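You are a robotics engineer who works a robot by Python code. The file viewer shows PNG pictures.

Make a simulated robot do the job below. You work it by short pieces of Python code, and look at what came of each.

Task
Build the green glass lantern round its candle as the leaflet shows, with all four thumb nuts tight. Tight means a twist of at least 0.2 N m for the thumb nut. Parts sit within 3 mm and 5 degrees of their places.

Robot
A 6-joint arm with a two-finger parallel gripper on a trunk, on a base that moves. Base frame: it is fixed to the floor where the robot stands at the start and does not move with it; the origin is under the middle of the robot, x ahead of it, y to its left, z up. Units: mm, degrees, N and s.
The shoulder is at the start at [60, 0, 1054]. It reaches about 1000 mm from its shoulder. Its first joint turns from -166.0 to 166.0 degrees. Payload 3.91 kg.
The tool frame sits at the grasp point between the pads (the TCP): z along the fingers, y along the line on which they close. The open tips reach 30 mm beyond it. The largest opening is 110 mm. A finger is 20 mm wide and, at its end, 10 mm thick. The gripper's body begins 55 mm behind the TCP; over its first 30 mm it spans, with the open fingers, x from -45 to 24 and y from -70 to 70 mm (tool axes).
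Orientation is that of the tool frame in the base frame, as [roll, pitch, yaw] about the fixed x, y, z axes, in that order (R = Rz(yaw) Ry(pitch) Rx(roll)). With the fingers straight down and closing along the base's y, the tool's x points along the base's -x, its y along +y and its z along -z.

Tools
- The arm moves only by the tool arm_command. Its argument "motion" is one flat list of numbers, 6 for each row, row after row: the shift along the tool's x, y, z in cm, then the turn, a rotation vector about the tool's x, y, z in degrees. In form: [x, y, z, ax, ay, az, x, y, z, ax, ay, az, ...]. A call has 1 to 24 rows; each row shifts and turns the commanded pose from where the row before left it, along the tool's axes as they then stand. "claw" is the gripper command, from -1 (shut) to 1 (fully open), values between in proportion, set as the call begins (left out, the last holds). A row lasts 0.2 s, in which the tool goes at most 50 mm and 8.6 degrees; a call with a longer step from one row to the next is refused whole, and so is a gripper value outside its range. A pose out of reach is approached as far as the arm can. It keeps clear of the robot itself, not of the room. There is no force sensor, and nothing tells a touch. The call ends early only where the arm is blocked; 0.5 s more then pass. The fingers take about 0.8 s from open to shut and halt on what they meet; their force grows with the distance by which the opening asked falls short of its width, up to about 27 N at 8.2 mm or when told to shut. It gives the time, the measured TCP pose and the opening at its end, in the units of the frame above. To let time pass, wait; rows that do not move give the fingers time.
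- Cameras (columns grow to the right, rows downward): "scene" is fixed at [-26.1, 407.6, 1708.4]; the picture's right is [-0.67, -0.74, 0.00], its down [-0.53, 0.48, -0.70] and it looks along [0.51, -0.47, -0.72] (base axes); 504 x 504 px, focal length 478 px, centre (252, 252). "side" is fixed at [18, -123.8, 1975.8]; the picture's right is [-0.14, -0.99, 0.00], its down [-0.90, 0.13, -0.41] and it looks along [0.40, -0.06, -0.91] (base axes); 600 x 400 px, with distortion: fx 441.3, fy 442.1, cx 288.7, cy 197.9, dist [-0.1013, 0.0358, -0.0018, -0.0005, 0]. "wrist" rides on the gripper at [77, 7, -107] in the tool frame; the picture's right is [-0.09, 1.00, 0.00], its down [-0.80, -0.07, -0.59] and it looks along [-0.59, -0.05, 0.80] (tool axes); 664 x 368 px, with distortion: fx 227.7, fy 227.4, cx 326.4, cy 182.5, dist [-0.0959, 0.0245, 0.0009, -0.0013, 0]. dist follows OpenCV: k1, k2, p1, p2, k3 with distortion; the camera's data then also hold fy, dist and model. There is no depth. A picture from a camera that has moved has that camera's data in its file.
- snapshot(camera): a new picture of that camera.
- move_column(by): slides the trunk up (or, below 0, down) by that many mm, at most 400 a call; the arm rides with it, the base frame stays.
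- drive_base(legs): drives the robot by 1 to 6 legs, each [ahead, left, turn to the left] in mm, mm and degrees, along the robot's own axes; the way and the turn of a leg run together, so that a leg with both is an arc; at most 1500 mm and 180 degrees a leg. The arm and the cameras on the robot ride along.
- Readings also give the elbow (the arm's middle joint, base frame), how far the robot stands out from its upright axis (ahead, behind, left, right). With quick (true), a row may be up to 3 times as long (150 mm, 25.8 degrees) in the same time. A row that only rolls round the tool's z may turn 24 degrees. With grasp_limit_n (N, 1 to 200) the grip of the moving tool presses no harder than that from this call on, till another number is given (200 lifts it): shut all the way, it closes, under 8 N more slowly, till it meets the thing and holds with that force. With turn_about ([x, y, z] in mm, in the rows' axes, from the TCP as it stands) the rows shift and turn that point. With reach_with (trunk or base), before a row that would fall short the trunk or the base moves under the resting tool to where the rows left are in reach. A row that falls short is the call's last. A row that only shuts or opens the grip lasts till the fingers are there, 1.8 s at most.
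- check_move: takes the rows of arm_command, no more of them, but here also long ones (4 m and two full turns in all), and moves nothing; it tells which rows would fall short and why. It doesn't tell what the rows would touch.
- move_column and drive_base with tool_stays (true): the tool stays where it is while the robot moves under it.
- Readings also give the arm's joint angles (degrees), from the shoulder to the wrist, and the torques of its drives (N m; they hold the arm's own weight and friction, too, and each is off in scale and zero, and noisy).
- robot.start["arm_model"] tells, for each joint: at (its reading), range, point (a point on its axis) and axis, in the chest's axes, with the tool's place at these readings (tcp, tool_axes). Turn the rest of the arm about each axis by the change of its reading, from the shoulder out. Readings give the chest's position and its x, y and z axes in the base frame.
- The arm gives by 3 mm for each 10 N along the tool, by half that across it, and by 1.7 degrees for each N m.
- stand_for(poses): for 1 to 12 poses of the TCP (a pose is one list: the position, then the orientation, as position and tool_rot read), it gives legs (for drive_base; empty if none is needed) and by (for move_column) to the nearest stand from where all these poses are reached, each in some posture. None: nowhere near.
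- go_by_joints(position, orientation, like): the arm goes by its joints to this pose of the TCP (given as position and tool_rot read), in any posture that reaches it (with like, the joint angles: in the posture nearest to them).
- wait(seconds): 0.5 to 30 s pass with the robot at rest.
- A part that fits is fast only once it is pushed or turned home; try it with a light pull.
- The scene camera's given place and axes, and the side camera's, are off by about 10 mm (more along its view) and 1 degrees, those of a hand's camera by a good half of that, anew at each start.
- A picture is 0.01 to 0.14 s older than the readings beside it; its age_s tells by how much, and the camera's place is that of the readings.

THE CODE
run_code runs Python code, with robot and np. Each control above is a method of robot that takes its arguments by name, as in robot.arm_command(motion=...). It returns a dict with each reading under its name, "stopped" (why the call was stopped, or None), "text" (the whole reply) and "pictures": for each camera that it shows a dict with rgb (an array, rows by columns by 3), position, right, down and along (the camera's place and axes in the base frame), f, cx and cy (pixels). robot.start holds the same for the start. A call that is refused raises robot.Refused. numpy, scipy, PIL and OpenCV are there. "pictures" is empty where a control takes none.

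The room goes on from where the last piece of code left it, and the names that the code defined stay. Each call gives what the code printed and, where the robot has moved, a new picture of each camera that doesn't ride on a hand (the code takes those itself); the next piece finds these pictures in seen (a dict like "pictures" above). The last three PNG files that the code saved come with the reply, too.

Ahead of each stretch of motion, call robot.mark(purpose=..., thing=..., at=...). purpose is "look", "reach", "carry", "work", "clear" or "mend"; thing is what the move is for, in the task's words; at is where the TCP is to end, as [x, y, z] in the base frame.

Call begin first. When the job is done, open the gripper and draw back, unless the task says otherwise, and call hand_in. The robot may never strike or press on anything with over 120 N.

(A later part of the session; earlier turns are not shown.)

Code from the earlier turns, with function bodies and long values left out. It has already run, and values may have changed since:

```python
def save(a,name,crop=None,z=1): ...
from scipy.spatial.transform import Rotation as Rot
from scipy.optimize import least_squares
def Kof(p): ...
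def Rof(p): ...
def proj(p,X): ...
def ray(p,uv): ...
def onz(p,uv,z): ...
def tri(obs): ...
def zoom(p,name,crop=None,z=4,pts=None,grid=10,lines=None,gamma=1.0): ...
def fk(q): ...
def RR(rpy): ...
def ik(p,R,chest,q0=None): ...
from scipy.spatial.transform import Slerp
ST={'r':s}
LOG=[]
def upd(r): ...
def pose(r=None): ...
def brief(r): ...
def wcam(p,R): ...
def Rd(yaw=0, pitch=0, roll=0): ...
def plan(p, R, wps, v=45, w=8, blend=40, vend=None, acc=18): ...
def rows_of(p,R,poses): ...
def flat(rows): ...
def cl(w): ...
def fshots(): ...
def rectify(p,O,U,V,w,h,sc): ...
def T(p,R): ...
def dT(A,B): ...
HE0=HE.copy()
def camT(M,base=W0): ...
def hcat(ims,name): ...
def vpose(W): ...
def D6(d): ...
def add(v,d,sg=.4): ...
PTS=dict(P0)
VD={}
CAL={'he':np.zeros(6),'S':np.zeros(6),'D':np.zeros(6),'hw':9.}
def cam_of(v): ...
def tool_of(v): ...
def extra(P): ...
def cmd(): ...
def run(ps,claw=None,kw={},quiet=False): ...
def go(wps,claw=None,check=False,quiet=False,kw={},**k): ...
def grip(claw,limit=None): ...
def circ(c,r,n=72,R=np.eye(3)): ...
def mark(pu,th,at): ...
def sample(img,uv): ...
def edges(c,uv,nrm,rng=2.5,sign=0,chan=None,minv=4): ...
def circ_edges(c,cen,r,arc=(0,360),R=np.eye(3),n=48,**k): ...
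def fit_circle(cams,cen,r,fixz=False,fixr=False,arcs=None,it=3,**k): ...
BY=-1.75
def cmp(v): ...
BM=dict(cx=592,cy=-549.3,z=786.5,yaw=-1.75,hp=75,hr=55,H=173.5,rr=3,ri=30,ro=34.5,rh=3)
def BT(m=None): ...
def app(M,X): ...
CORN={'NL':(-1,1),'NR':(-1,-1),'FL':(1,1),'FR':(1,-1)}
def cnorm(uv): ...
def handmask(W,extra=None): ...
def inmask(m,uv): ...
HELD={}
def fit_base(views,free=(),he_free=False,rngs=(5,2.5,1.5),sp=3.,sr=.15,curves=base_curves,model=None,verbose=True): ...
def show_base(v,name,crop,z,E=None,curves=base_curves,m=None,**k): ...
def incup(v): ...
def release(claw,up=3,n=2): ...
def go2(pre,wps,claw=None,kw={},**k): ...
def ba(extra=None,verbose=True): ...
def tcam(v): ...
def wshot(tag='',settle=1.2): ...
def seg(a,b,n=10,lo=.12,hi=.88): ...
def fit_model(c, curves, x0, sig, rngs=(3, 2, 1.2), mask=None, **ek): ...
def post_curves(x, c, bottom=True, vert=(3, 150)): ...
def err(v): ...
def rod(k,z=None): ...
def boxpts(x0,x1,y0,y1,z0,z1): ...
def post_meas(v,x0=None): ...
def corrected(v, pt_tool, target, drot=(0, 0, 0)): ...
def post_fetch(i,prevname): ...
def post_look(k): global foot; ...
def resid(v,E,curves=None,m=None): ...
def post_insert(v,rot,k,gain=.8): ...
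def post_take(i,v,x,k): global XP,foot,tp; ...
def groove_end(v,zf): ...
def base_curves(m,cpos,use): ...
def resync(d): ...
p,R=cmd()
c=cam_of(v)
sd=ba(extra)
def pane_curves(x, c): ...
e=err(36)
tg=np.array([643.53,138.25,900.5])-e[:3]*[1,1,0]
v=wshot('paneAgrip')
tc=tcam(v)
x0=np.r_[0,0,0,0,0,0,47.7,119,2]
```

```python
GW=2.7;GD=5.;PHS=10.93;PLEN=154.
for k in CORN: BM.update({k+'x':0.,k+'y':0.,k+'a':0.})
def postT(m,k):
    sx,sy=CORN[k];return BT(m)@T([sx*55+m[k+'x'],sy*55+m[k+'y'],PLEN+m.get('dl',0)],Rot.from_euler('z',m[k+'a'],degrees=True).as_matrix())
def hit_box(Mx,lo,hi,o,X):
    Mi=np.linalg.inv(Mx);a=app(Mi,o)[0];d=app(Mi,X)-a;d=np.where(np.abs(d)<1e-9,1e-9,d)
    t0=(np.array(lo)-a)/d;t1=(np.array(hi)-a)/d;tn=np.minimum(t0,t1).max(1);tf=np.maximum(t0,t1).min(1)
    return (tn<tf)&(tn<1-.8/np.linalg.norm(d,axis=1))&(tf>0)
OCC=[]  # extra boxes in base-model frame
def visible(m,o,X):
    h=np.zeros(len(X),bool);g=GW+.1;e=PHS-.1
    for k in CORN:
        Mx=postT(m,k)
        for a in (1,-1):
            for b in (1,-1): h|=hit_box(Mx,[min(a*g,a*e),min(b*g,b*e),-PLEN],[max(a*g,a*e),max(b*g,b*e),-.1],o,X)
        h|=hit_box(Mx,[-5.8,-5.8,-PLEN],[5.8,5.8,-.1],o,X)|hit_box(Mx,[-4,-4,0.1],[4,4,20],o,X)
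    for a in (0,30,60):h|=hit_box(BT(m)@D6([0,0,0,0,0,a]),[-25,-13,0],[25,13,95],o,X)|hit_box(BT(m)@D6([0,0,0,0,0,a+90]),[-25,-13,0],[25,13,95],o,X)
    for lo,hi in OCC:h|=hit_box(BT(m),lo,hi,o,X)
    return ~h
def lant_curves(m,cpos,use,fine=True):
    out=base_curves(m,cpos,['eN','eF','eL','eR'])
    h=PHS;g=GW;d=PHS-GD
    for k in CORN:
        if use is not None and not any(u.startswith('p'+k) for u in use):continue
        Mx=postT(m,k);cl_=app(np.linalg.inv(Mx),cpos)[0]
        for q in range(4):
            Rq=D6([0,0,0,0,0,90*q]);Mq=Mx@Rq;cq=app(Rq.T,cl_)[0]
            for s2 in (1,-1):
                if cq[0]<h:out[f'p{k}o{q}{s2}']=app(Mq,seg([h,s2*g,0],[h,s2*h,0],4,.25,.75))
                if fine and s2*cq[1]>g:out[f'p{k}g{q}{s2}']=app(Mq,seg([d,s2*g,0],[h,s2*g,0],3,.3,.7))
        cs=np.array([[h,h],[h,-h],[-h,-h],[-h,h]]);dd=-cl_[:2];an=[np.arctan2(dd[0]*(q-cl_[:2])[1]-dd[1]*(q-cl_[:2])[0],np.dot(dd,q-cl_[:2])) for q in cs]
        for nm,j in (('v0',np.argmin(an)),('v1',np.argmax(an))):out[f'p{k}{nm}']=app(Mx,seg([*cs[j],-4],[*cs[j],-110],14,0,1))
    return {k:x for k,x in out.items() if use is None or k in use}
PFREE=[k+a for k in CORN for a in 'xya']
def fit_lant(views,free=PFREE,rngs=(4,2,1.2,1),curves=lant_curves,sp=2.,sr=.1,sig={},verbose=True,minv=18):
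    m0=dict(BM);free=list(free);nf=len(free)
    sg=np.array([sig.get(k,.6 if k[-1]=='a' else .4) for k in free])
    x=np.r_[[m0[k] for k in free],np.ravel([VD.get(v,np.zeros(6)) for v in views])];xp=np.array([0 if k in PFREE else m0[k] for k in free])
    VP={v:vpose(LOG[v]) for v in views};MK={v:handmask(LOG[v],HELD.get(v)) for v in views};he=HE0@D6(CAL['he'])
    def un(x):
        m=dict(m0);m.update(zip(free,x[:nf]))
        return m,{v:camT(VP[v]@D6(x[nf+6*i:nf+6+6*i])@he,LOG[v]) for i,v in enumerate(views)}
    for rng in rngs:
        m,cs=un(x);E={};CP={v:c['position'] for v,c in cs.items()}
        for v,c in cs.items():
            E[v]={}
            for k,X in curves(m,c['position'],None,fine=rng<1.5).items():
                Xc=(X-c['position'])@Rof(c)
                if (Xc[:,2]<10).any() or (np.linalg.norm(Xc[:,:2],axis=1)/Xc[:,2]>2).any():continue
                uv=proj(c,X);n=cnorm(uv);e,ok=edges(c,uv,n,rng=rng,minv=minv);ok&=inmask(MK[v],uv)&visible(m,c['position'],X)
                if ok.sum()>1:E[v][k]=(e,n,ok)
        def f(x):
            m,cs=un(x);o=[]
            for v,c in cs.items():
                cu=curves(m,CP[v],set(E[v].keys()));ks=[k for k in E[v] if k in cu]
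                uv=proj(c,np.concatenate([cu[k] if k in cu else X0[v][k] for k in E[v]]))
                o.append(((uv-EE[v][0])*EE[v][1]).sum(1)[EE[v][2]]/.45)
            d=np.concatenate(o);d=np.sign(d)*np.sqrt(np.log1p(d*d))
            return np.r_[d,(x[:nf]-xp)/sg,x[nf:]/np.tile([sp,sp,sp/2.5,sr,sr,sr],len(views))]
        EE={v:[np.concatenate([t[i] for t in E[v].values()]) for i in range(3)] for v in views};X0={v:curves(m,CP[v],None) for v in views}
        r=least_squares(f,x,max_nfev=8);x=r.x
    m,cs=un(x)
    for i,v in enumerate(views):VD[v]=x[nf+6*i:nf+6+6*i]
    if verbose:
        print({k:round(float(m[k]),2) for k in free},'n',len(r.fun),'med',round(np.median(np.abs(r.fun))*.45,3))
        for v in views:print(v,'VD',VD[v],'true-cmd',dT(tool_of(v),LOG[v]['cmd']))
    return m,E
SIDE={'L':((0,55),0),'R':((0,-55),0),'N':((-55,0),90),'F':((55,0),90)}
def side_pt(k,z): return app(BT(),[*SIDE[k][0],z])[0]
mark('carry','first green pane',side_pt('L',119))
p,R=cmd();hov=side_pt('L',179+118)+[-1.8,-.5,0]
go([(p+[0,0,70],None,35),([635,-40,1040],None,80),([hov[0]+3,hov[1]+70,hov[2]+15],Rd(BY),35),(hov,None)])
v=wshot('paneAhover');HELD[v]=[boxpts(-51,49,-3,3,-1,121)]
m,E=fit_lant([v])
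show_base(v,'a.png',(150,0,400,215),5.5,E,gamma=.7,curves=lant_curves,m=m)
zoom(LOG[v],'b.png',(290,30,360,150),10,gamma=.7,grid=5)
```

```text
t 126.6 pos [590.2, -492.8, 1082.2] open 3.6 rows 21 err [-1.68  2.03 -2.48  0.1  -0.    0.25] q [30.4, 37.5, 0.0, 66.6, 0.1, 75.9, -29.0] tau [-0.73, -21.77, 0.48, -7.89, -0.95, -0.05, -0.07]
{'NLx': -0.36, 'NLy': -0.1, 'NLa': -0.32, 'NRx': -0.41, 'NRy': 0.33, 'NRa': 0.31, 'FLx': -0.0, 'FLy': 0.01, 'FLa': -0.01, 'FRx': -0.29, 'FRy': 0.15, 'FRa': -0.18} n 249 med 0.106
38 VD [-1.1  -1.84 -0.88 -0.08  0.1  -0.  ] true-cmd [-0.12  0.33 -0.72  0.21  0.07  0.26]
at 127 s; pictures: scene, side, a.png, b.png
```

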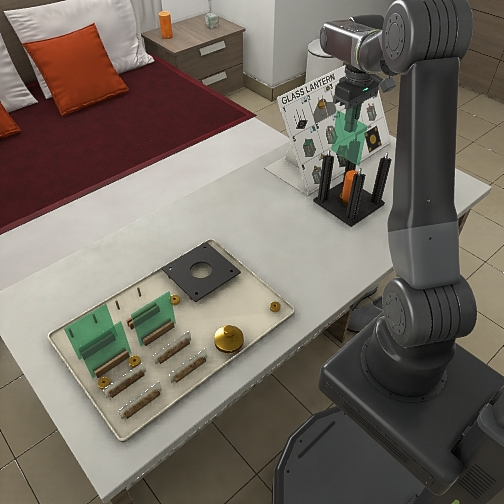

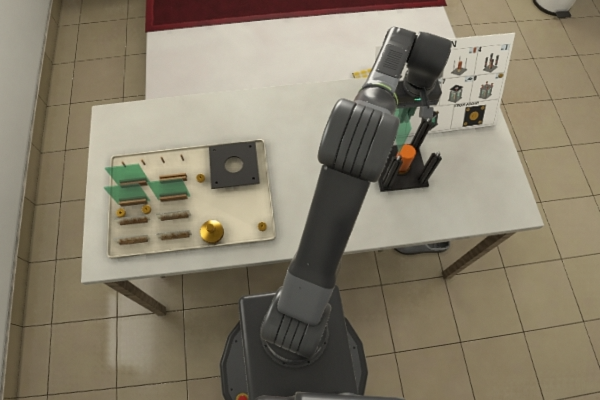

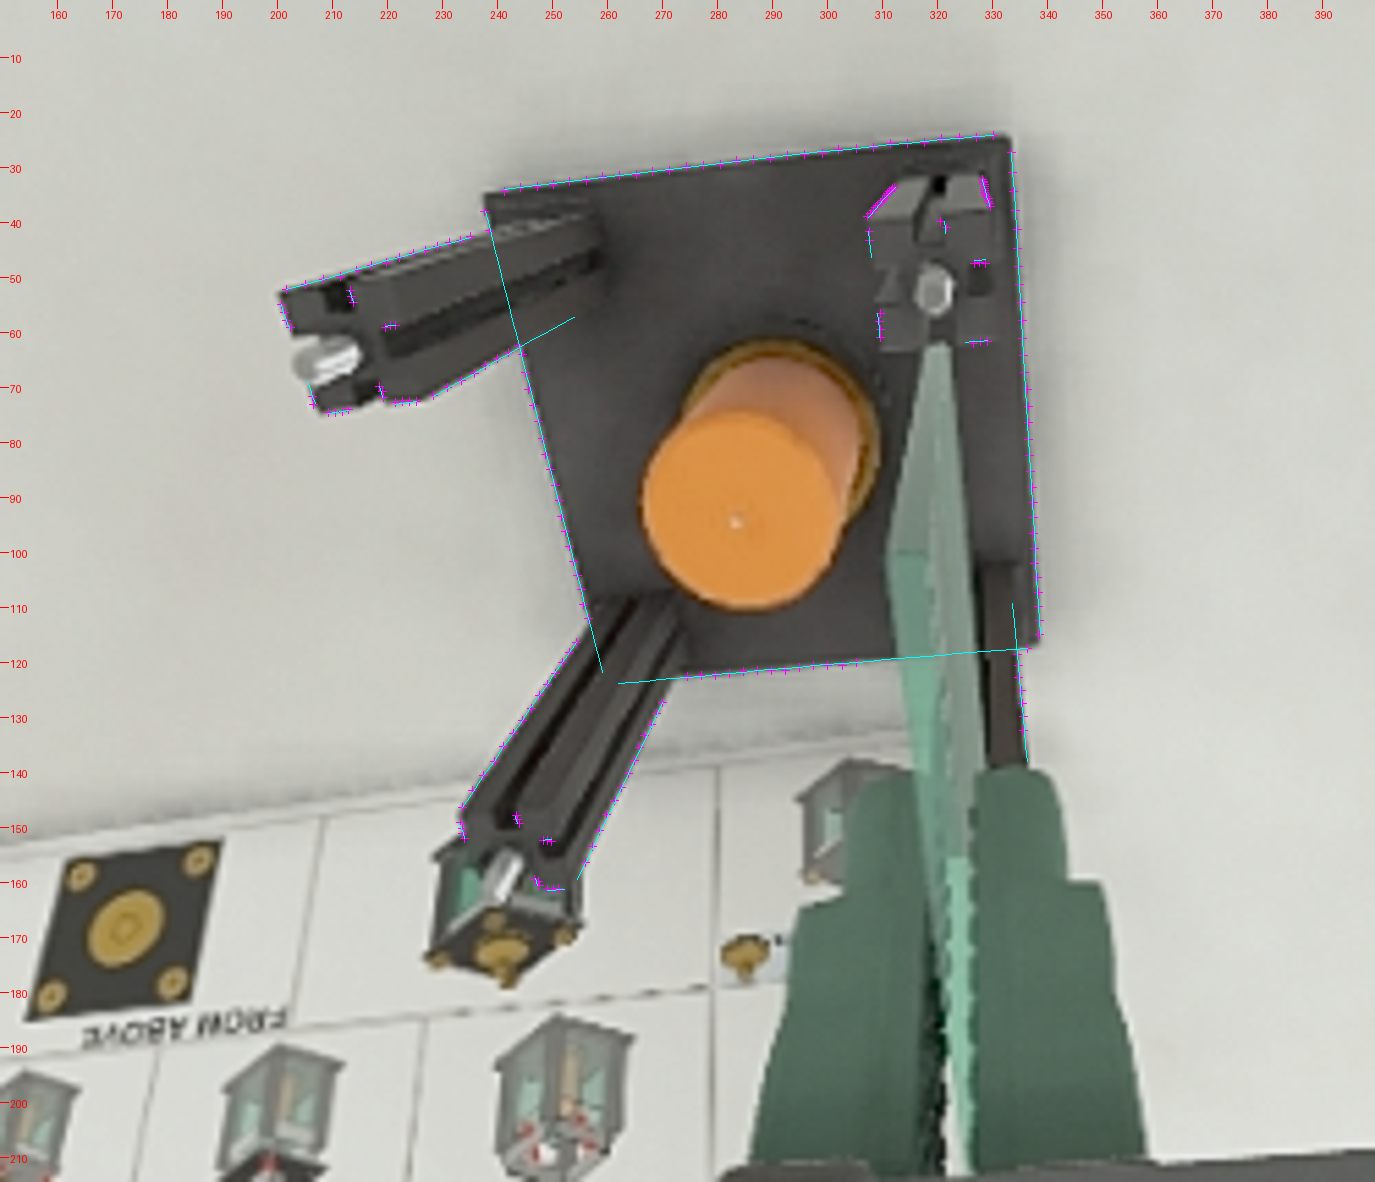

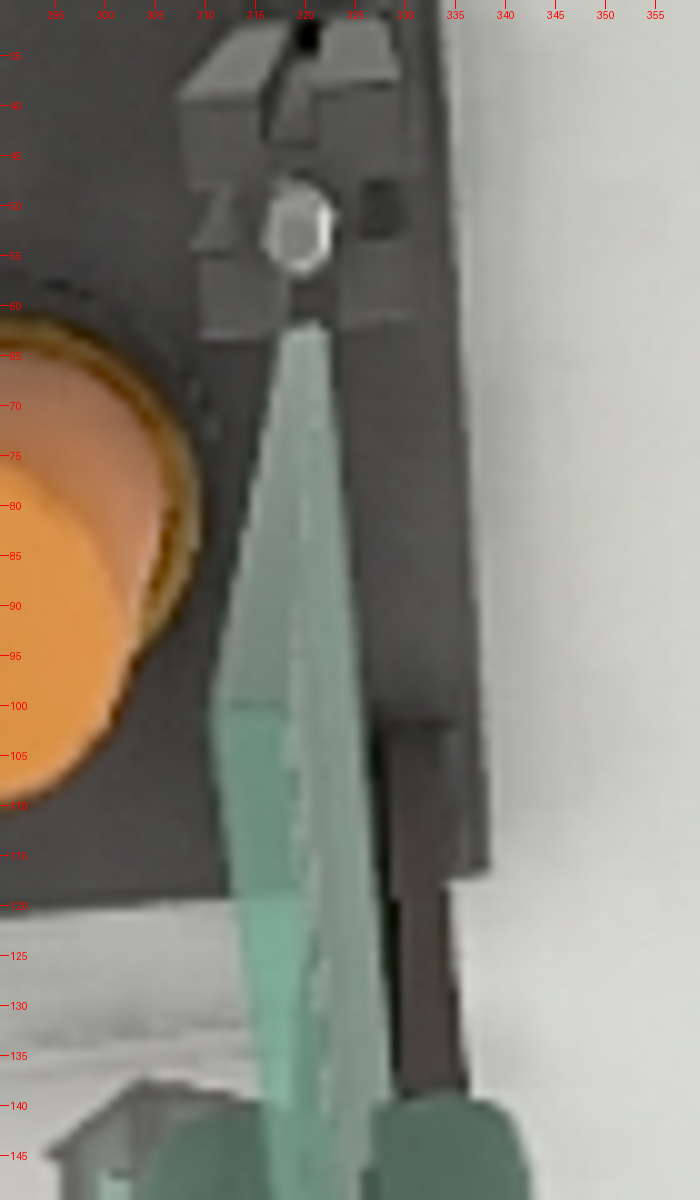

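```python
BM.update(m)
def fingermask(v):
    m=np.ones((368,664),np.uint8);m[137:]=0;return m
def pane_fit(v,x0,sig=(2,.3,.6,.5,1,.5,.02,.3,.1),rngs=(3,1.5,1),keys=None,**k):
    tc=tcam(v);tc['Rref']=np.diag([-1.,1,-1])
    cv=lambda x,c:{a:b for a,b in pane_curves(x,c).items() if a in (keys or ('topA','vA','botB','endb','endt'))}
    x,res,pts=fit_model(tc,cv,x0,sig,rngs=rngs,mask=fingermask(v),**k)
    return x,res,pts,T(x[:3],Rot.from_rotvec(np.radians(x[3:6])).as_matrix()@tc['Rref'])
def side_frame(k,m=None):
    m=m or BM;a,b={'L':('NL','FL'),'R':('NR','FR'),'N':('NR','NL'),'F':('FR','FL')}[k]
    A=postT(m,a);B=postT(m,b);ax=0 if k in 'LR' else 1;e=np.zeros(3);e[ax]=PHS-GD
    pa=app(A,e)[0];pb=app(B,-e)[0];ga=app(A,e*1.4)[0];gb=app(B,-e*1.4)[0]
    return T((pa+pb)/2,Rot.from_euler('z',np.arctan2(*(gb-ga)[1::-1])).as_matrix()),np.linalg.norm(pb-pa)
def pane_rel(v,Mx,x,k):
    F,gap=side_frame(k);Mr=np.linalg.inv(F)@tool_of(v)@Mx
    cs=app(Mr,[[-x[6],0,-x[7]],[x[6],0,-x[7]],[0,0,-x[7]],[0,0,0]]);rot=Rot.from_matrix(Mr[:3,:3]).as_euler('xyz',degrees=True)
    print('gap %.1f'%gap,'corners',cs[0],cs[1],'bottom mid',cs[2],'top mid',cs[3],'rot',rot);return F,Mr
XG=np.r_[-1.7,0,0.2,0,0,0,47.7,119,2]
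for vv in (37,38):
    x,res,pts,Mx=pane_fit(vv,XG);print(vv,x,res)
F,Mr=pane_rel(v,Mx,x,'L')
zoom(LOG[v],'b.png',(300,45,345,145),12,gamma=.7,grid=5,pts=pts)
```

```text
37 [ -1.92   0.04   0.21  -0.12  -0.12  -0.12  47.7  119.     1.98] 0.12083366542400611
38 [ -1.79  -0.06   0.19  -0.06  -0.1    0.02  47.7  119.     1.98] 0.10151167145858571
gap 98.5 corners [-47.6    0.21  23.07] [47.8   0.45 23.11] bottom mid [ 0.1   0.33 23.09] top mid [  0.05  -0.22 142.09] rot [ 0.27 -0.02  0.15]
at 127 s; pictures: b.png
```

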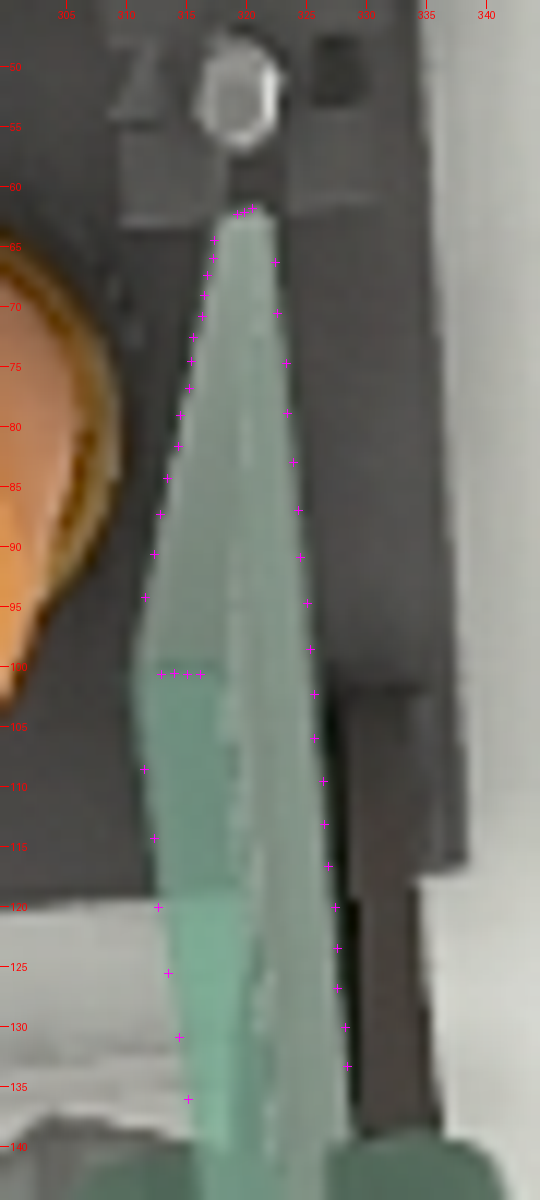

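```python
def pane_cmd(v,Mx,x,k,h,gain=1.,rgain=1.):
    # command that puts the pane's bottom middle h above the post tops, in line with the grooves
    F,gap=side_frame(k);Mw=tool_of(v)@Mx;Rt=F[:3,:3]
    if (Rt.T@Mw[:3,:3])[0,0]<0:Rt=Rt@np.diag([-1.,-1,1])
    dr=np.degrees(Rot.from_matrix(Rt@Mw[:3,:3].T).as_rotvec())*rgain
    b=app(Mx,[0,0,-x[7]])[0];cur=app(tool_of(v),b)[0];tg=cur+(F[:3,3]-cur)*gain;tg[2]=F[2,3]+h
    return corrected(v,b,tg,dr)
def pane_look(k,x0,tag='panehover',**kw):
    v=wshot(tag);HELD[v]=[boxpts(x0[0]-49,x0[0]+49,-3,3,x0[2]-1,x0[2]+x0[7]+2)]
    if v-1 in VD and np.linalg.norm(LOG[v]['cmd'][:3,3]-LOG[v-1]['cmd'][:3,3])<40:VD[v]=VD[v-1]*.5
    m,E=fit_lant([v]);x,res,pts,Mx=pane_fit(v,x0,**kw);print('hand',x,res)
    BM.update(m);F,Mr=pane_rel(v,Mx,x,k)
    show_base(v,'a.png',(150,0,500,215),4,E,gamma=.7,curves=lant_curves,m=m)
    hcat([zoom(LOG[v],None,(300,40,345,145),10,gamma=.6,grid=5,pts=pts),zoom(LOG[v],None,(300,35,345,85),20,gamma=.6,grid=5)],'b.png')
    return v,x,Mx
go([pane_cmd(v,Mx,x,'L',3,rgain=.7)],v=10)
v,x,Mx=pane_look('L',x)
```

```text
t 127.7 pos [590.0, -494.8, 1063.2] open 3.6 rows 3 err [-1.81 -0.04 -1.4  -0.02 -0.31 -0.15] q [30.5, 38.5, 0.0, 68.3, 0.1, 72.8, -28.6] tau [-0.86, -21.45, 0.39, -7.78, -0.98, 0.02, -0.03]
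{'NLx': -0.38, 'NLy': -0.06, 'NLa': -0.18, 'NRx': -0.29, 'NRy': 0.34, 'NRa': 0.36, 'FLx': -0.0, 'FLy': 0.14, 'FLa': -0.06, 'FRx': -0.03, 'FRy': 0.04, 'FRa': -0.2} n 252 med 0.099
39 VD [-0.28 -0.03 -1.04 -0.06  0.09 -0.01] true-cmd [-0.54 -0.01  0.16  0.09 -0.22 -0.13]
hand [ -1.77  -0.12   0.17  -0.08  -0.08   0.1   47.7  119.     1.96] 0.113237474579114
gap 98.5 corners [-47.54  -0.31   3.67] [47.85 -1.09  4.14] bottom mid [ 0.15 -0.7   3.9 ] top mid [ -0.43  -0.67 122.9 ] rot [-0.01 -0.28 -0.47]
at 128 s; pictures: scene, side, a.png, b.png
```

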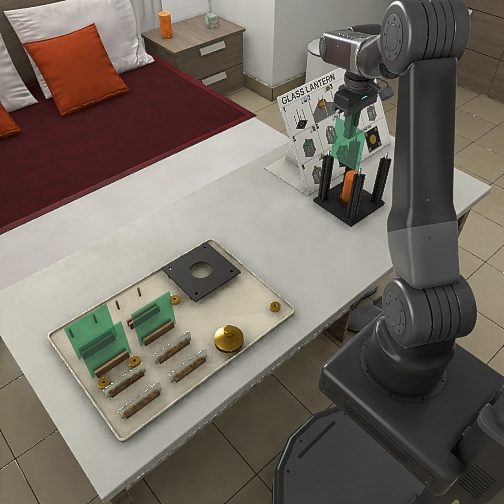

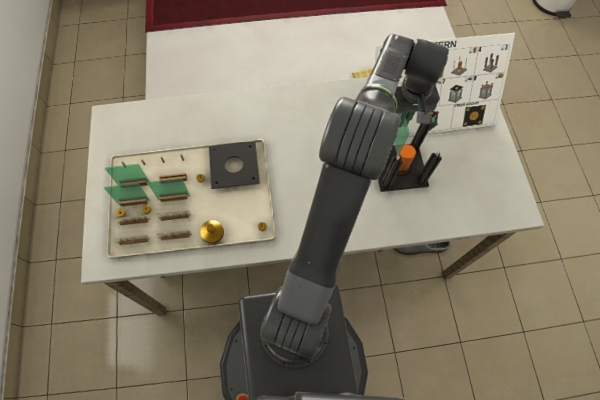

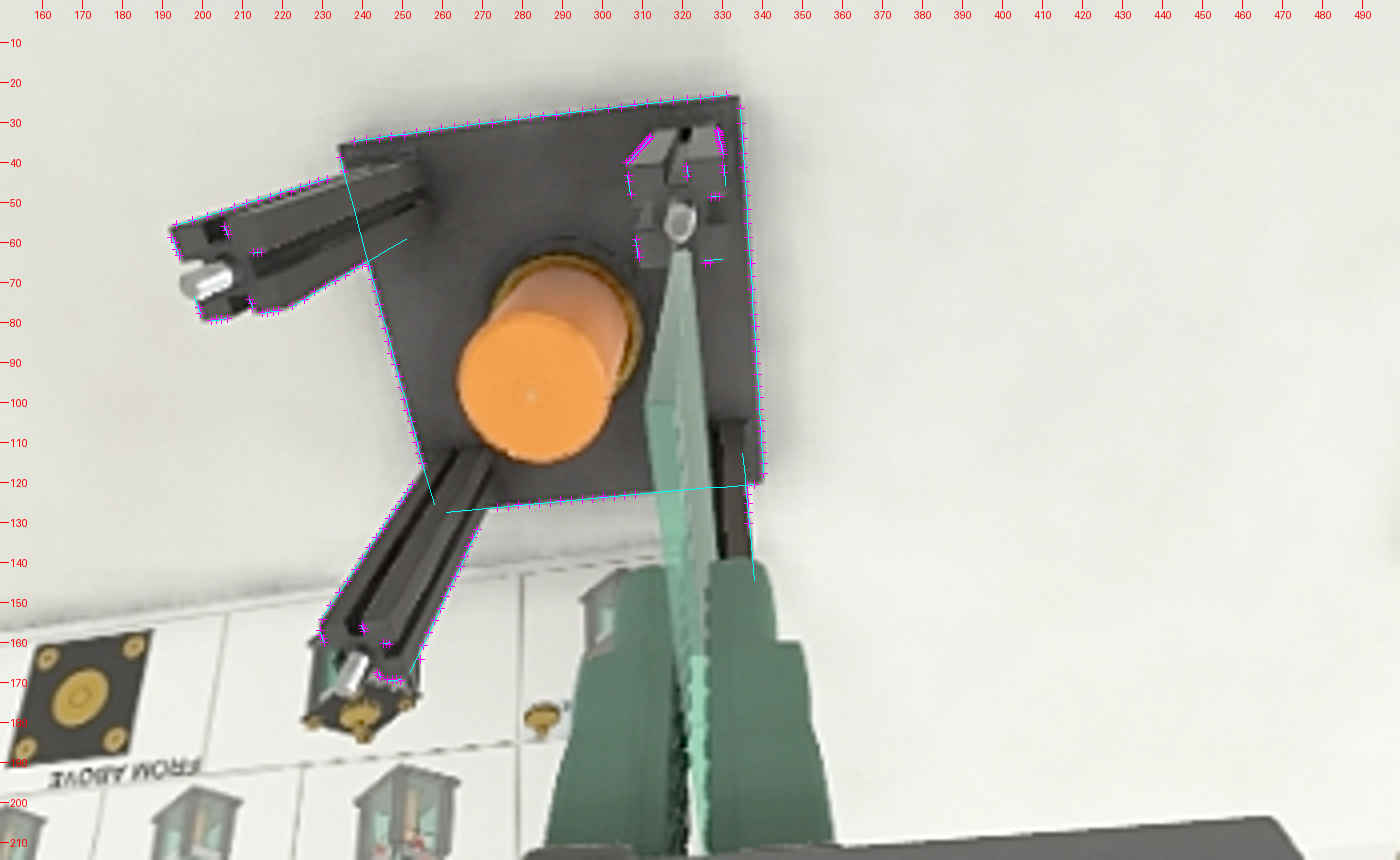

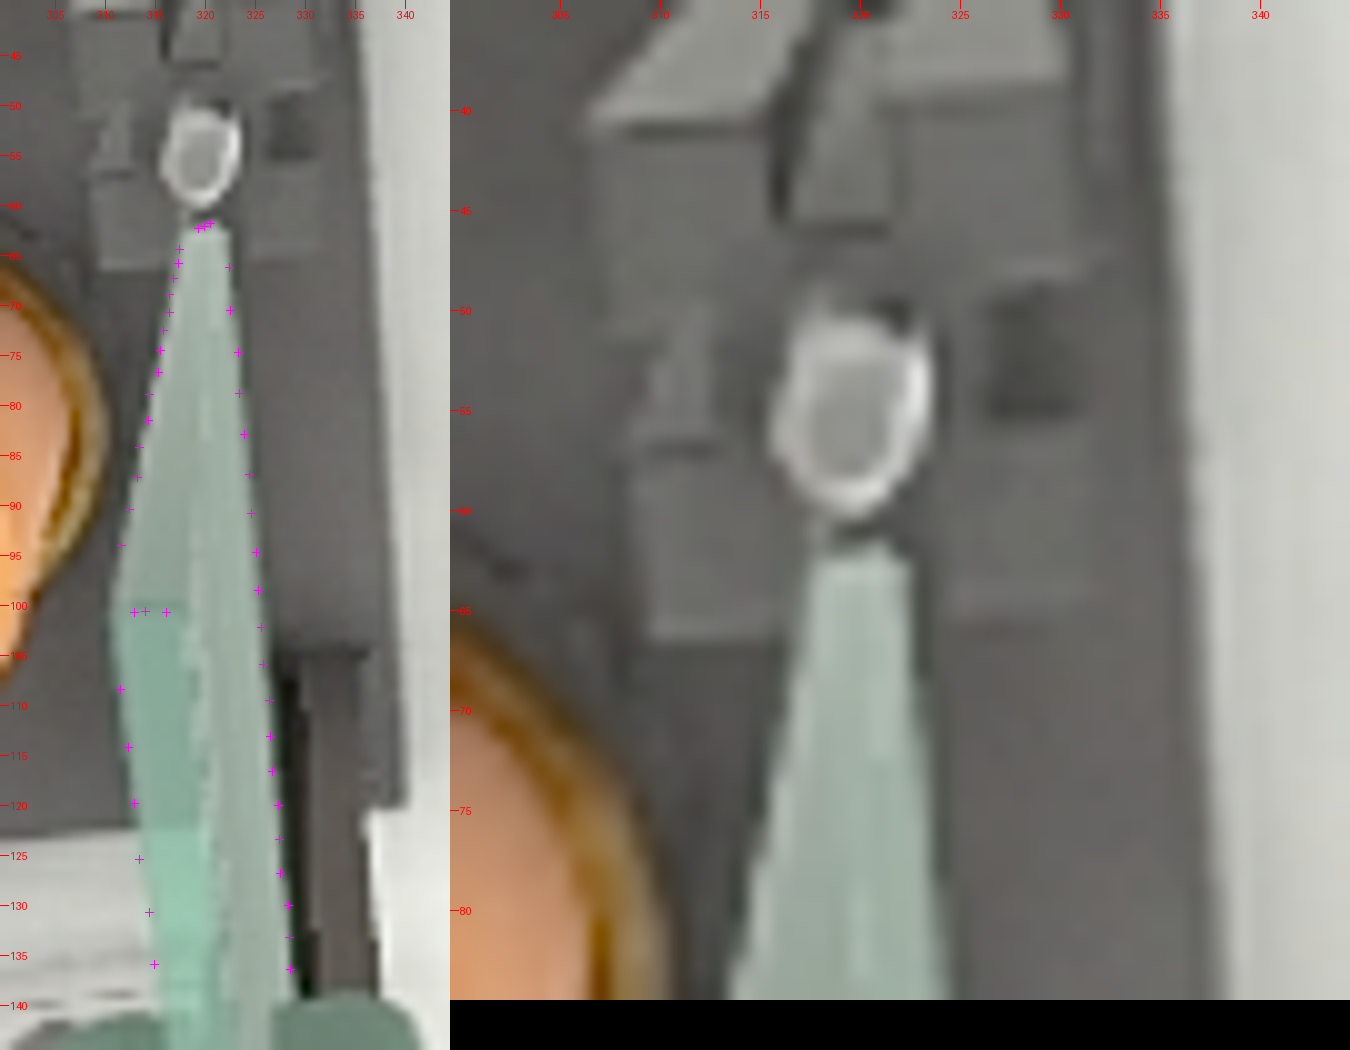

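```python
def pane_enter(v,x,Mx,k,depth=4,gain=.85,rgain=.7):
    e0=ST['r']['position'][2]-cmd()[0][2];t0=np.array(ST['r']['joint torques'])
    p,R=pane_cmd(v,Mx,x,k,2,gain,rgain)
    r=go([(p,R,1),(p+[0,0,-2-depth],None)],v=4)
    dt=np.array(r['joint torques'])-t0;print('dz',r['position'][2]-cmd()[0][2]-e0,'dtau',dt)
    return dt[1]<2.5
ok=pane_enter(v,x,Mx,'L')
v,x,Mx=pane_look('L',x)
```

```text
t 128.3 pos [591.6, -492.8, 1057.0] open 3.6 rows 2 err [-0.51  1.41  0.3  -0.13 -0.11  0.02] q [30.2, 38.9, 0.0, 69.0, -0.4, 72.0, -28.6] tau [-0.53, -21.73, 0.53, -7.52, -0.95, -0.12, -0.12]
dz 1.6953350570800012 dtau [ 0.33 -0.28  0.14  0.26  0.03 -0.14 -0.09]
{'NLx': -0.27, 'NLy': -0.22, 'NLa': -0.17, 'NRx': -0.36, 'NRy': 0.22, 'NRa': 0.21, 'FLx': 0.0, 'FLy': -0.03, 'FLa': 0.01, 'FRx': -0.41, 'FRy': 0.2, 'FRa': -0.06} n 251 med 0.103
40 VD [-0.71 -0.07 -1.14 -0.02  0.09 -0.01] true-cmd [ 0.36  0.55  1.24 -0.18 -0.03  0.06]
hand [ -1.6   -0.21   0.15  -0.18   0.58   0.2   47.7  119.02   1.88] 0.10311577179383657
gap 98.4 corners [-48.76   0.25  -2.27] [46.63  0.17 -3.53] bottom mid [-1.06  0.21 -2.9 ] top mid [  0.51   0.56 116.11] rot [-0.17  0.76 -0.05]
at 128 s; pictures: scene, side, a.png, b.png
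```

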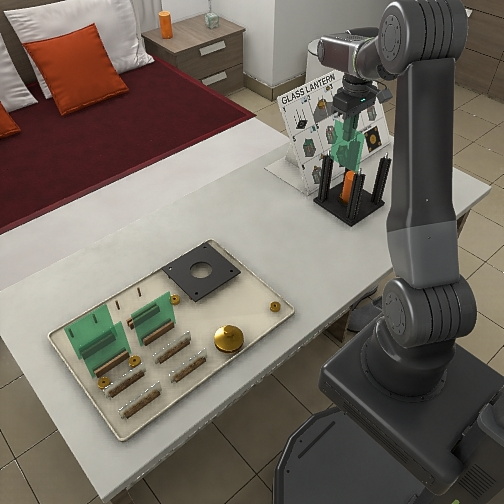

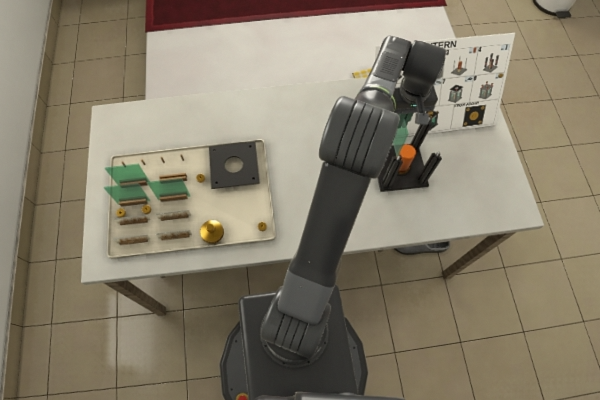

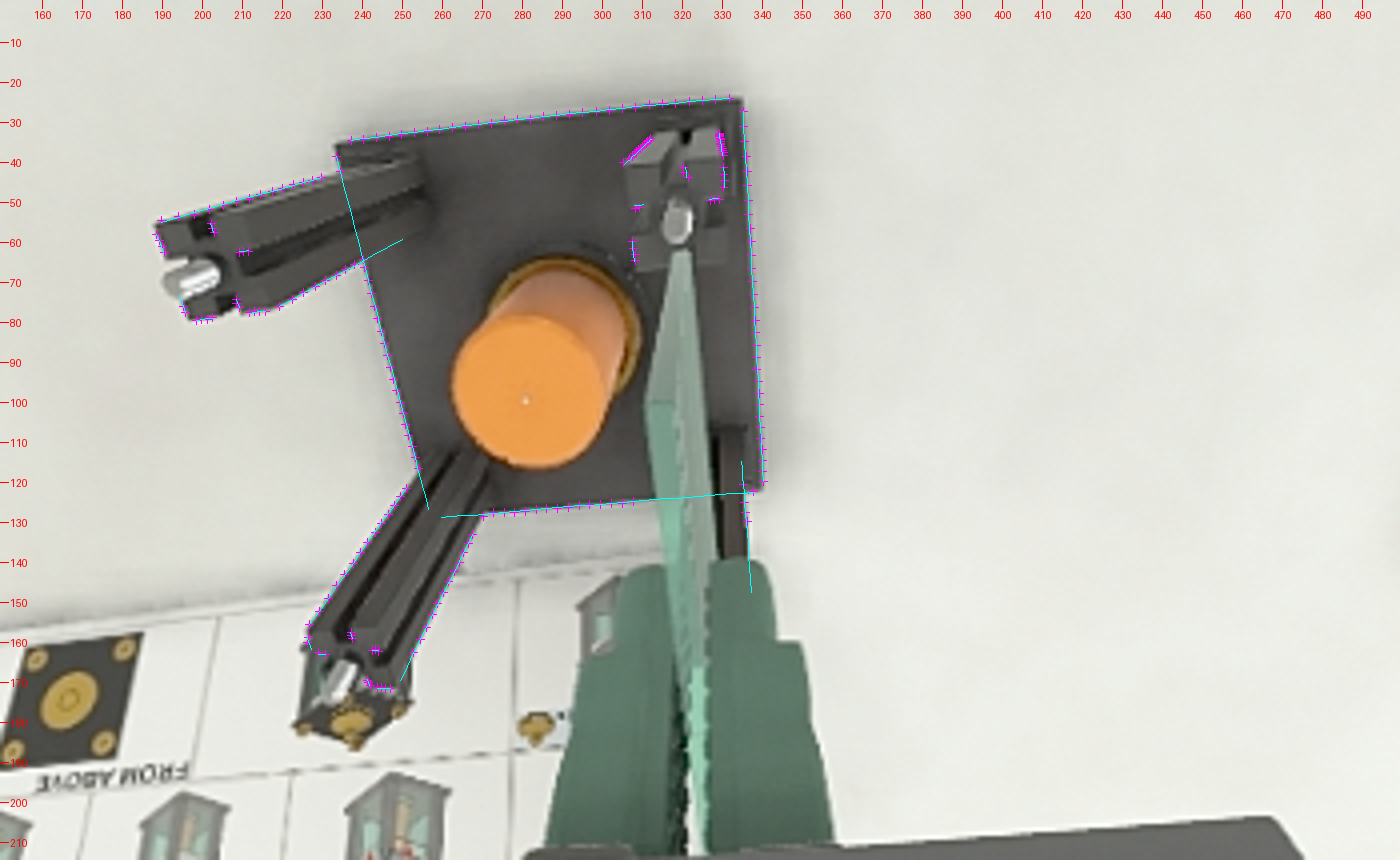

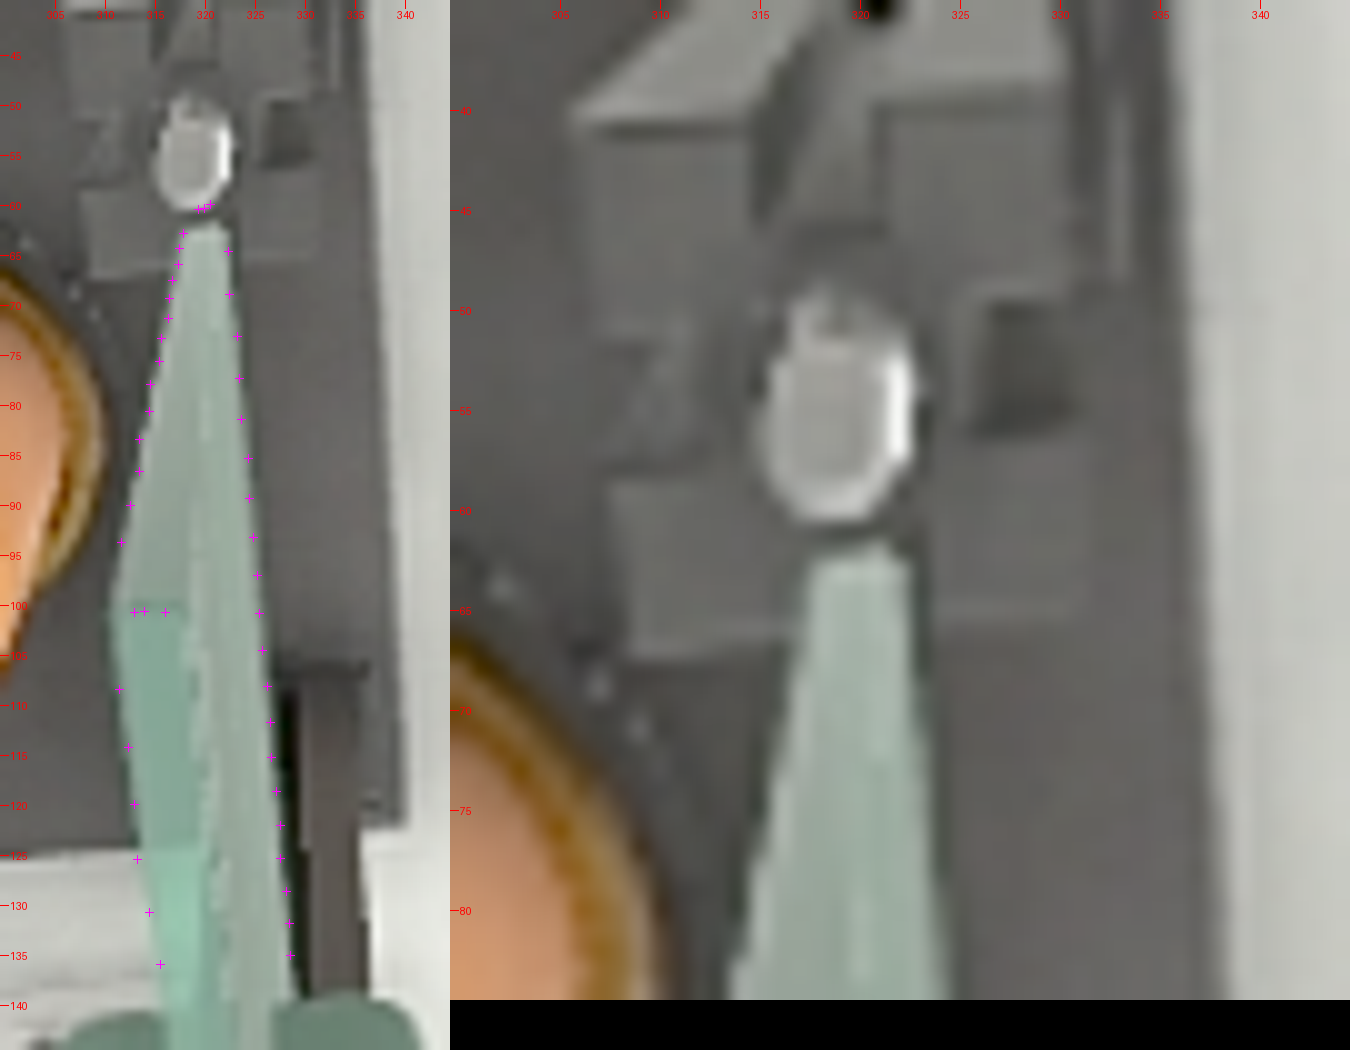

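```python
x=np.r_[-1.77,-.1,.17,-.08,-.08,.05,47.7,119,1.97];Mx=T(x[:3],Rot.from_rotvec(np.radians(x[3:6])).as_matrix()@np.diag([-1.,1,-1]))
pane_rel(v,Mx,x,'L')
def pane_down(v,x,Mx,k,end):
    t0=np.array(ST['r']['joint torques'])
    p,R=pane_cmd(v,Mx,x,k,-9,.6,.5)
    r=go([(p,R)],v=6);dt=np.array(r['joint torques'])-t0;print('dtau',dt)
    if dt[1]>2.5:print('RESISTANCE');return False
    r=go([(p+[0,0,end+9],None)],v=22,vend=(5,10));return True
pane_down(v,x,Mx,'L',-154.5)
v=wshot('paneAdown');HELD[v]=HELD[v-1];m,E=fit_lant([v]);pane_rel(v,Mx,x,'L')
show_base(v,'a.png',(0,0,500,215),3,E,gamma=.7,curves=lant_curves,m=m)
```

```text
gap 98.4 corners [-47.22   0.02  -2.83] [48.18  0.19 -2.99] bottom mid [ 0.48  0.11 -2.91] top mid [  0.68   0.67 116.08] rot [-0.27  0.1   0.11]
t 129.1 pos [590.1, -494.3, 1051.0] open 3.6 rows 2 err [-1.61  0.24  0.39 -0.26 -0.06  0.08] q [30.3, 39.3, 0.0, 69.4, -0.4, 71.3, -28.8] tau [-0.29, -22.27, 0.47, -7.71, -0.96, -0.01, -0.04]
dtau [ 0.24 -0.54 -0.06 -0.19 -0.01  0.11  0.08]
t 131.1 pos [589.8, -493.1, 906.6] open 3.6 rows 9 err [-1.91  1.44  1.49 -0.36  0.05 -0.02] q [30.2, 50.3, 0.0, 76.4, -0.5, 53.2, -28.5] tau [-0.25, -21.81, 0.56, -4.42, -0.58, -0.13, -0.15]
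{'NLx': -0.64, 'NLy': 0.02, 'NLa': -0.13, 'NRx': -0.57, 'NRy': 0.54, 'NRa': 0.05, 'FLx': 0.0, 'FLy': 0.0, 'FLa': -0.0, 'FRx': -0.16, 'FRy': -0.14, 'FRa': 0.0} n 177 med 0.105
41 VD [-0.81 -0.58  0.01 -0.14  0.04 -0.09] true-cmd [-0.36  0.94  1.98 -0.2   0.05  0.05]
gap 98.4 corners [ -48.4     0.32 -153.66] [  47.      0.39 -153.87] bottom mid [  -0.7     0.36 -153.77] top mid [ -0.44   0.7  -34.77] rot [-0.17  0.13  0.04]
at 131 s; pictures: scene, side, a.png
```

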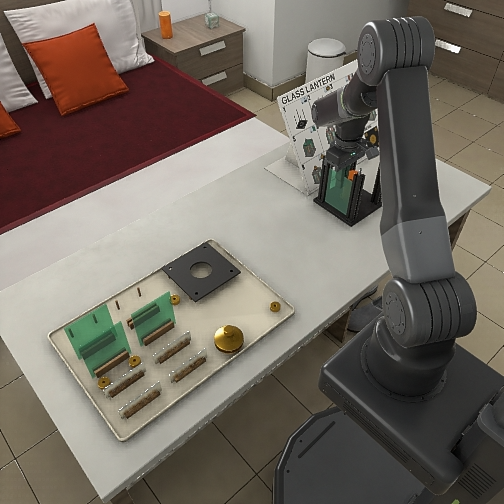

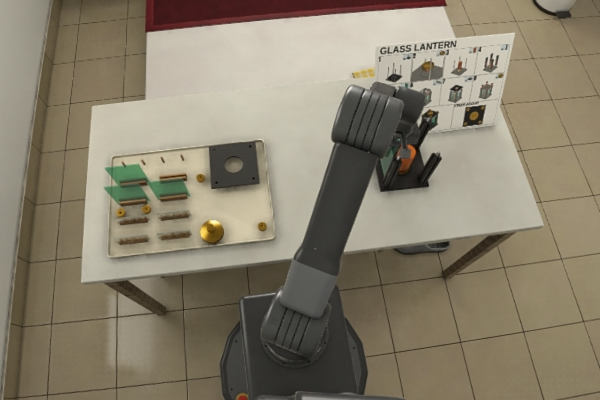

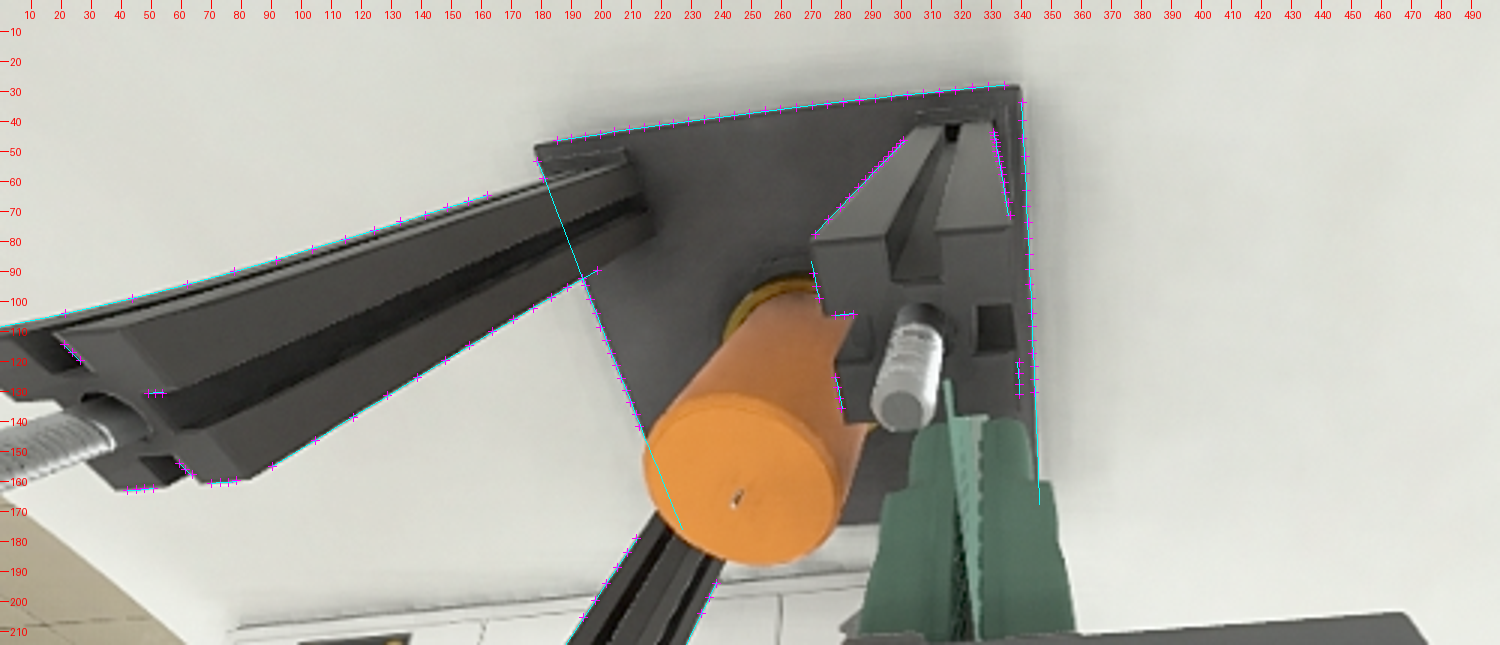

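```python
ORD=['','first','second','third','fourth']
PANES={k:(np.array((PTS[f'pane{k}_r']+PTS[f'pane{k}_l'])/2),np.degrees(np.arctan2(*(PTS[f'pane{k}_l']-PTS[f'pane{k}_r'])[1::-1]))) for k in 'ABCD'}
print(PANES)
def yaw_of(R): return np.degrees(np.arctan2(-R[1,0],-R[0,0]))
def leave_and_reach(prev,nm,hv,Rh,grab,open1,open2,top=1005):
    p,R=cmd()
    mark('clear',prev,[p[0],p[1],top])
    go2([(p+[0,0,1.5],R)]*2,[([p[0],p[1],top],None)],claw=cl(open1))
    mark('reach',nm,grab)
    a=Rot.from_matrix([R,Rh]);Rm=Slerp([0,1],a)(.15).as_matrix()
    go([([p[0],p[1]+110,top+15],Rm,80),([hv[0],hv[1]-45,max(hv[2]+40,985)],Rh,45),(hv,None)],claw=cl(open2))
def pane_fetch(P,i,prev):
    c0,yw=PANES[P];nm=ORD[i]+' green pane'
    leave_and_reach(prev,nm,np.r_[c0[:2]+[.5,-1],958],Rd(yw),np.r_[c0[:2],900.5],16,24)
    v=wshot('pane'+P);c=cam_of(v);c['Rref']=Rot.from_euler('z',yw,degrees=True).as_matrix()
    cv=lambda x,c:{a:b for a,b in pane_curves(x,c).items() if a in ('topA','vA','botB','endb')}
    x,res,pts=fit_model(c,cv,np.r_[c0[:2],900.7,0,0,0,47.7,119,2],[2,2,.3,.3,.3,1,.02,.3,.05],rngs=(4,2,1),chan=(-1,1.3,-.3),mask=handmask(LOG[v]));print(nm,x,res,'tool',tool_of(v)[:3,3])
    zoom(c,'a.png',(280,30,370,205),6,grid=5,pts=pts)
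    return v,x,yw+x[5]
v,x,yw=pane_fetch('B',2,'first green pane')
```

```text
{'A': (array([643.53, 138.23, 900.74]), np.float64(88.62989116695123)), 'B': (array([583.53, 139.56, 900.52]), np.float64(88.7947421574381)), 'C': (array([645.2 , 258.06, 900.8 ]), np.float64(89.1981649671851)), 'D': (array([585.38, 259.31, 900.56]), np.float64(89.59171467554565))}
t 132.9 pos [591.8, -493.6, 1006.9] open 15.6 rows 7 err [ 0.09  0.94  1.9  -0.26  0.04  0.18] q [30.3, 42.2, 0.0, 72.1, -0.4, 65.6, -28.7] tau [-0.81, -21.5, 0.29, -6.87, -0.82, -0.03, -0.07]
t 137.2 pos [585.0, 139.4, 959.8] open 23.4 rows 17 err [ 0.97  0.84  1.8  -0.1   0.1  -0.39] q [-40.5, 42.3, 0.0, 81.2, 0.1, 56.5, -48.1] tau [-0.59, -21.23, 0.49, -5.56, -0.66, -0.11, -0.1]
second green pane [583.04 139.36 900.7   -0.    -0.07   0.25  47.7  119.     2.01] 0.09768902741767767 tool [584.42 139.13 958.94]
at 137 s; pictures: scene, side, a.png
```

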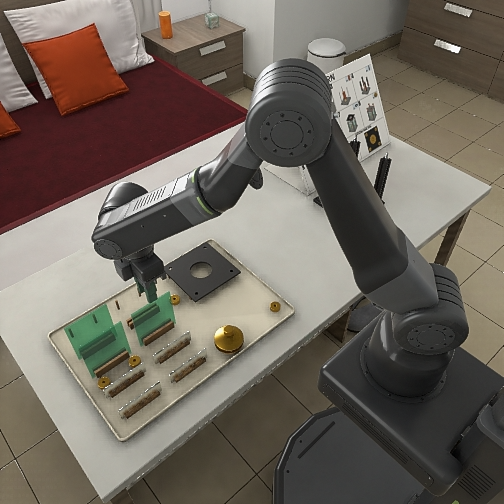

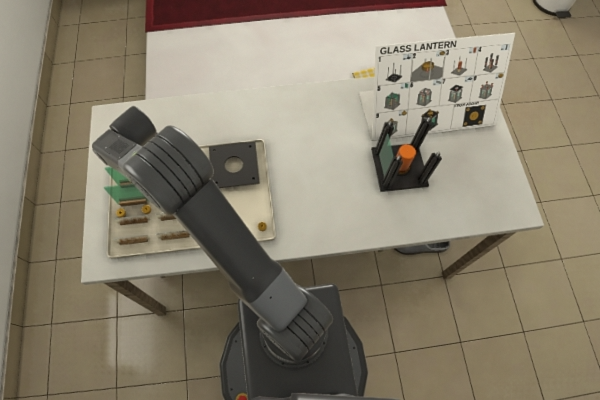

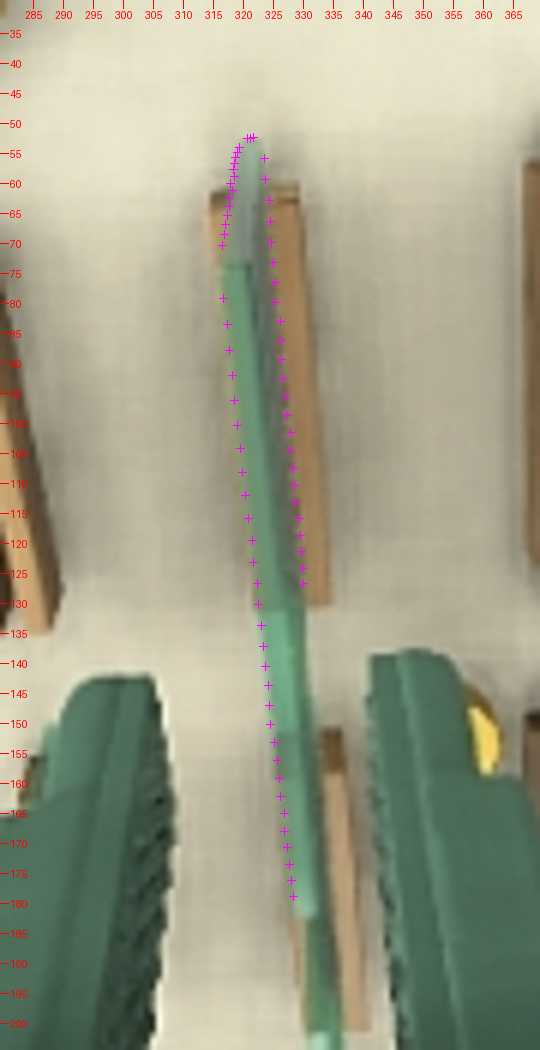

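```python
RREF=np.diag([-1.,1,-1])
def MX(x): return T(x[:3],Rot.from_rotvec(np.radians(x[3:6])).as_matrix()@RREF)
def pane_take(v,x,yw,i,k):
    nm=ORD[i]+' green pane'
    e=err(v);tg=np.array([x[0],x[1],900.3])-e[:3]*[1,1,0]
    go([(tg+[0,0,35],Rd(yw-e[5]),10),(tg,None)],v=22,quiet=True)
    r=grip(-1,22)
    v=wshot('panegrip');x,res,pts,Mx=pane_fit(v,np.r_[-.8,0,tool_of(v)[2,3]-900.7,0,0,0,47.7,119,2],rngs=(4,2,1));print('in hand',x,res)
    if not 2.5<r['opening']<5:print('BAD GRIP');return
    mark('carry',nm,side_pt(k,119))
    Rh=Rd(BY+SIDE[k][1]);p,R=cmd();hov=side_pt(k,179)-Rh@np.r_[x[0],0,x[2]+119]+[.5,-.7,-1]
    wps=[(p+[0,0,70],None,35),([p[0]-5,p[1]-190,1045],None,80)]
    if k!='L':wps+=[([hov[0],-410,hov[2]+18],Rh,60),(hov+[0,0,18],None,14),(hov,None)]
    else:wps+=[([hov[0]+3,hov[1]+70,hov[2]+15],Rh,35),(hov,None)]
    go(wps)
    return pane_look(k,x,rngs=(1.5,1,1))
v,x,Mx=pane_take(v,x,yw,2,'R')
```

```text
t 139.4 pos [582.1, 139.3, 900.3] open 3.6 rows 1 err [-0.55  0.51  0.    0.2   0.1   0.03] q [-40.6, 47.7, 0.0, 83.4, 0.1, 48.8, -49.0] tau [-1.09, -21.89, 0.34, -4.43, -0.61, -0.07, -0.05]
in hand [ -2.08   0.03  -0.73   0.12   0.03   0.34  47.7  119.     1.98] 0.2024957444094294
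t 146.2 pos [585.7, -603.0, 1086.5] open 3.6 rows 25 err [-3.04  1.91  2.54 -0.   -0.1  -0.15] q [39.3, 46.4, 0.0, 50.8, 0.0, 82.6, -37.6] tau [-0.55, -24.66, 0.37, -8.15, -0.94, 0.03, -0.14]
{'NLx': -0.24, 'NLy': -0.29, 'NLa': -0.65, 'NRx': -0.43, 'NRy': 0.28, 'NRa': -0.49, 'FLx': -0.21, 'FLy': 0.3, 'FLa': 0.04, 'FRx': -0.0, 'FRy': 0.11, 'FRa': -0.05} n 248 med 0.103
44 VD [-1.71 -1.04  0.01 -0.01  0.1  -0.03] true-cmd [-0.99  0.46  2.39 -0.06 -0.07 -0.06]
hand [ -2.1    0.02  -0.73  -0.03   0.09   0.19  47.7  119.     1.97] 0.1034353569169364
gap 98.6 corners [-47.99  -0.31  26.41] [47.41 -0.64 26.38] bottom mid [-0.29 -0.47 26.4 ] top mid [ -0.25  -0.41 145.4 ] rot [-0.03  0.02 -0.19]
at 146 s; pictures: scene, side, a.png, b.png
```

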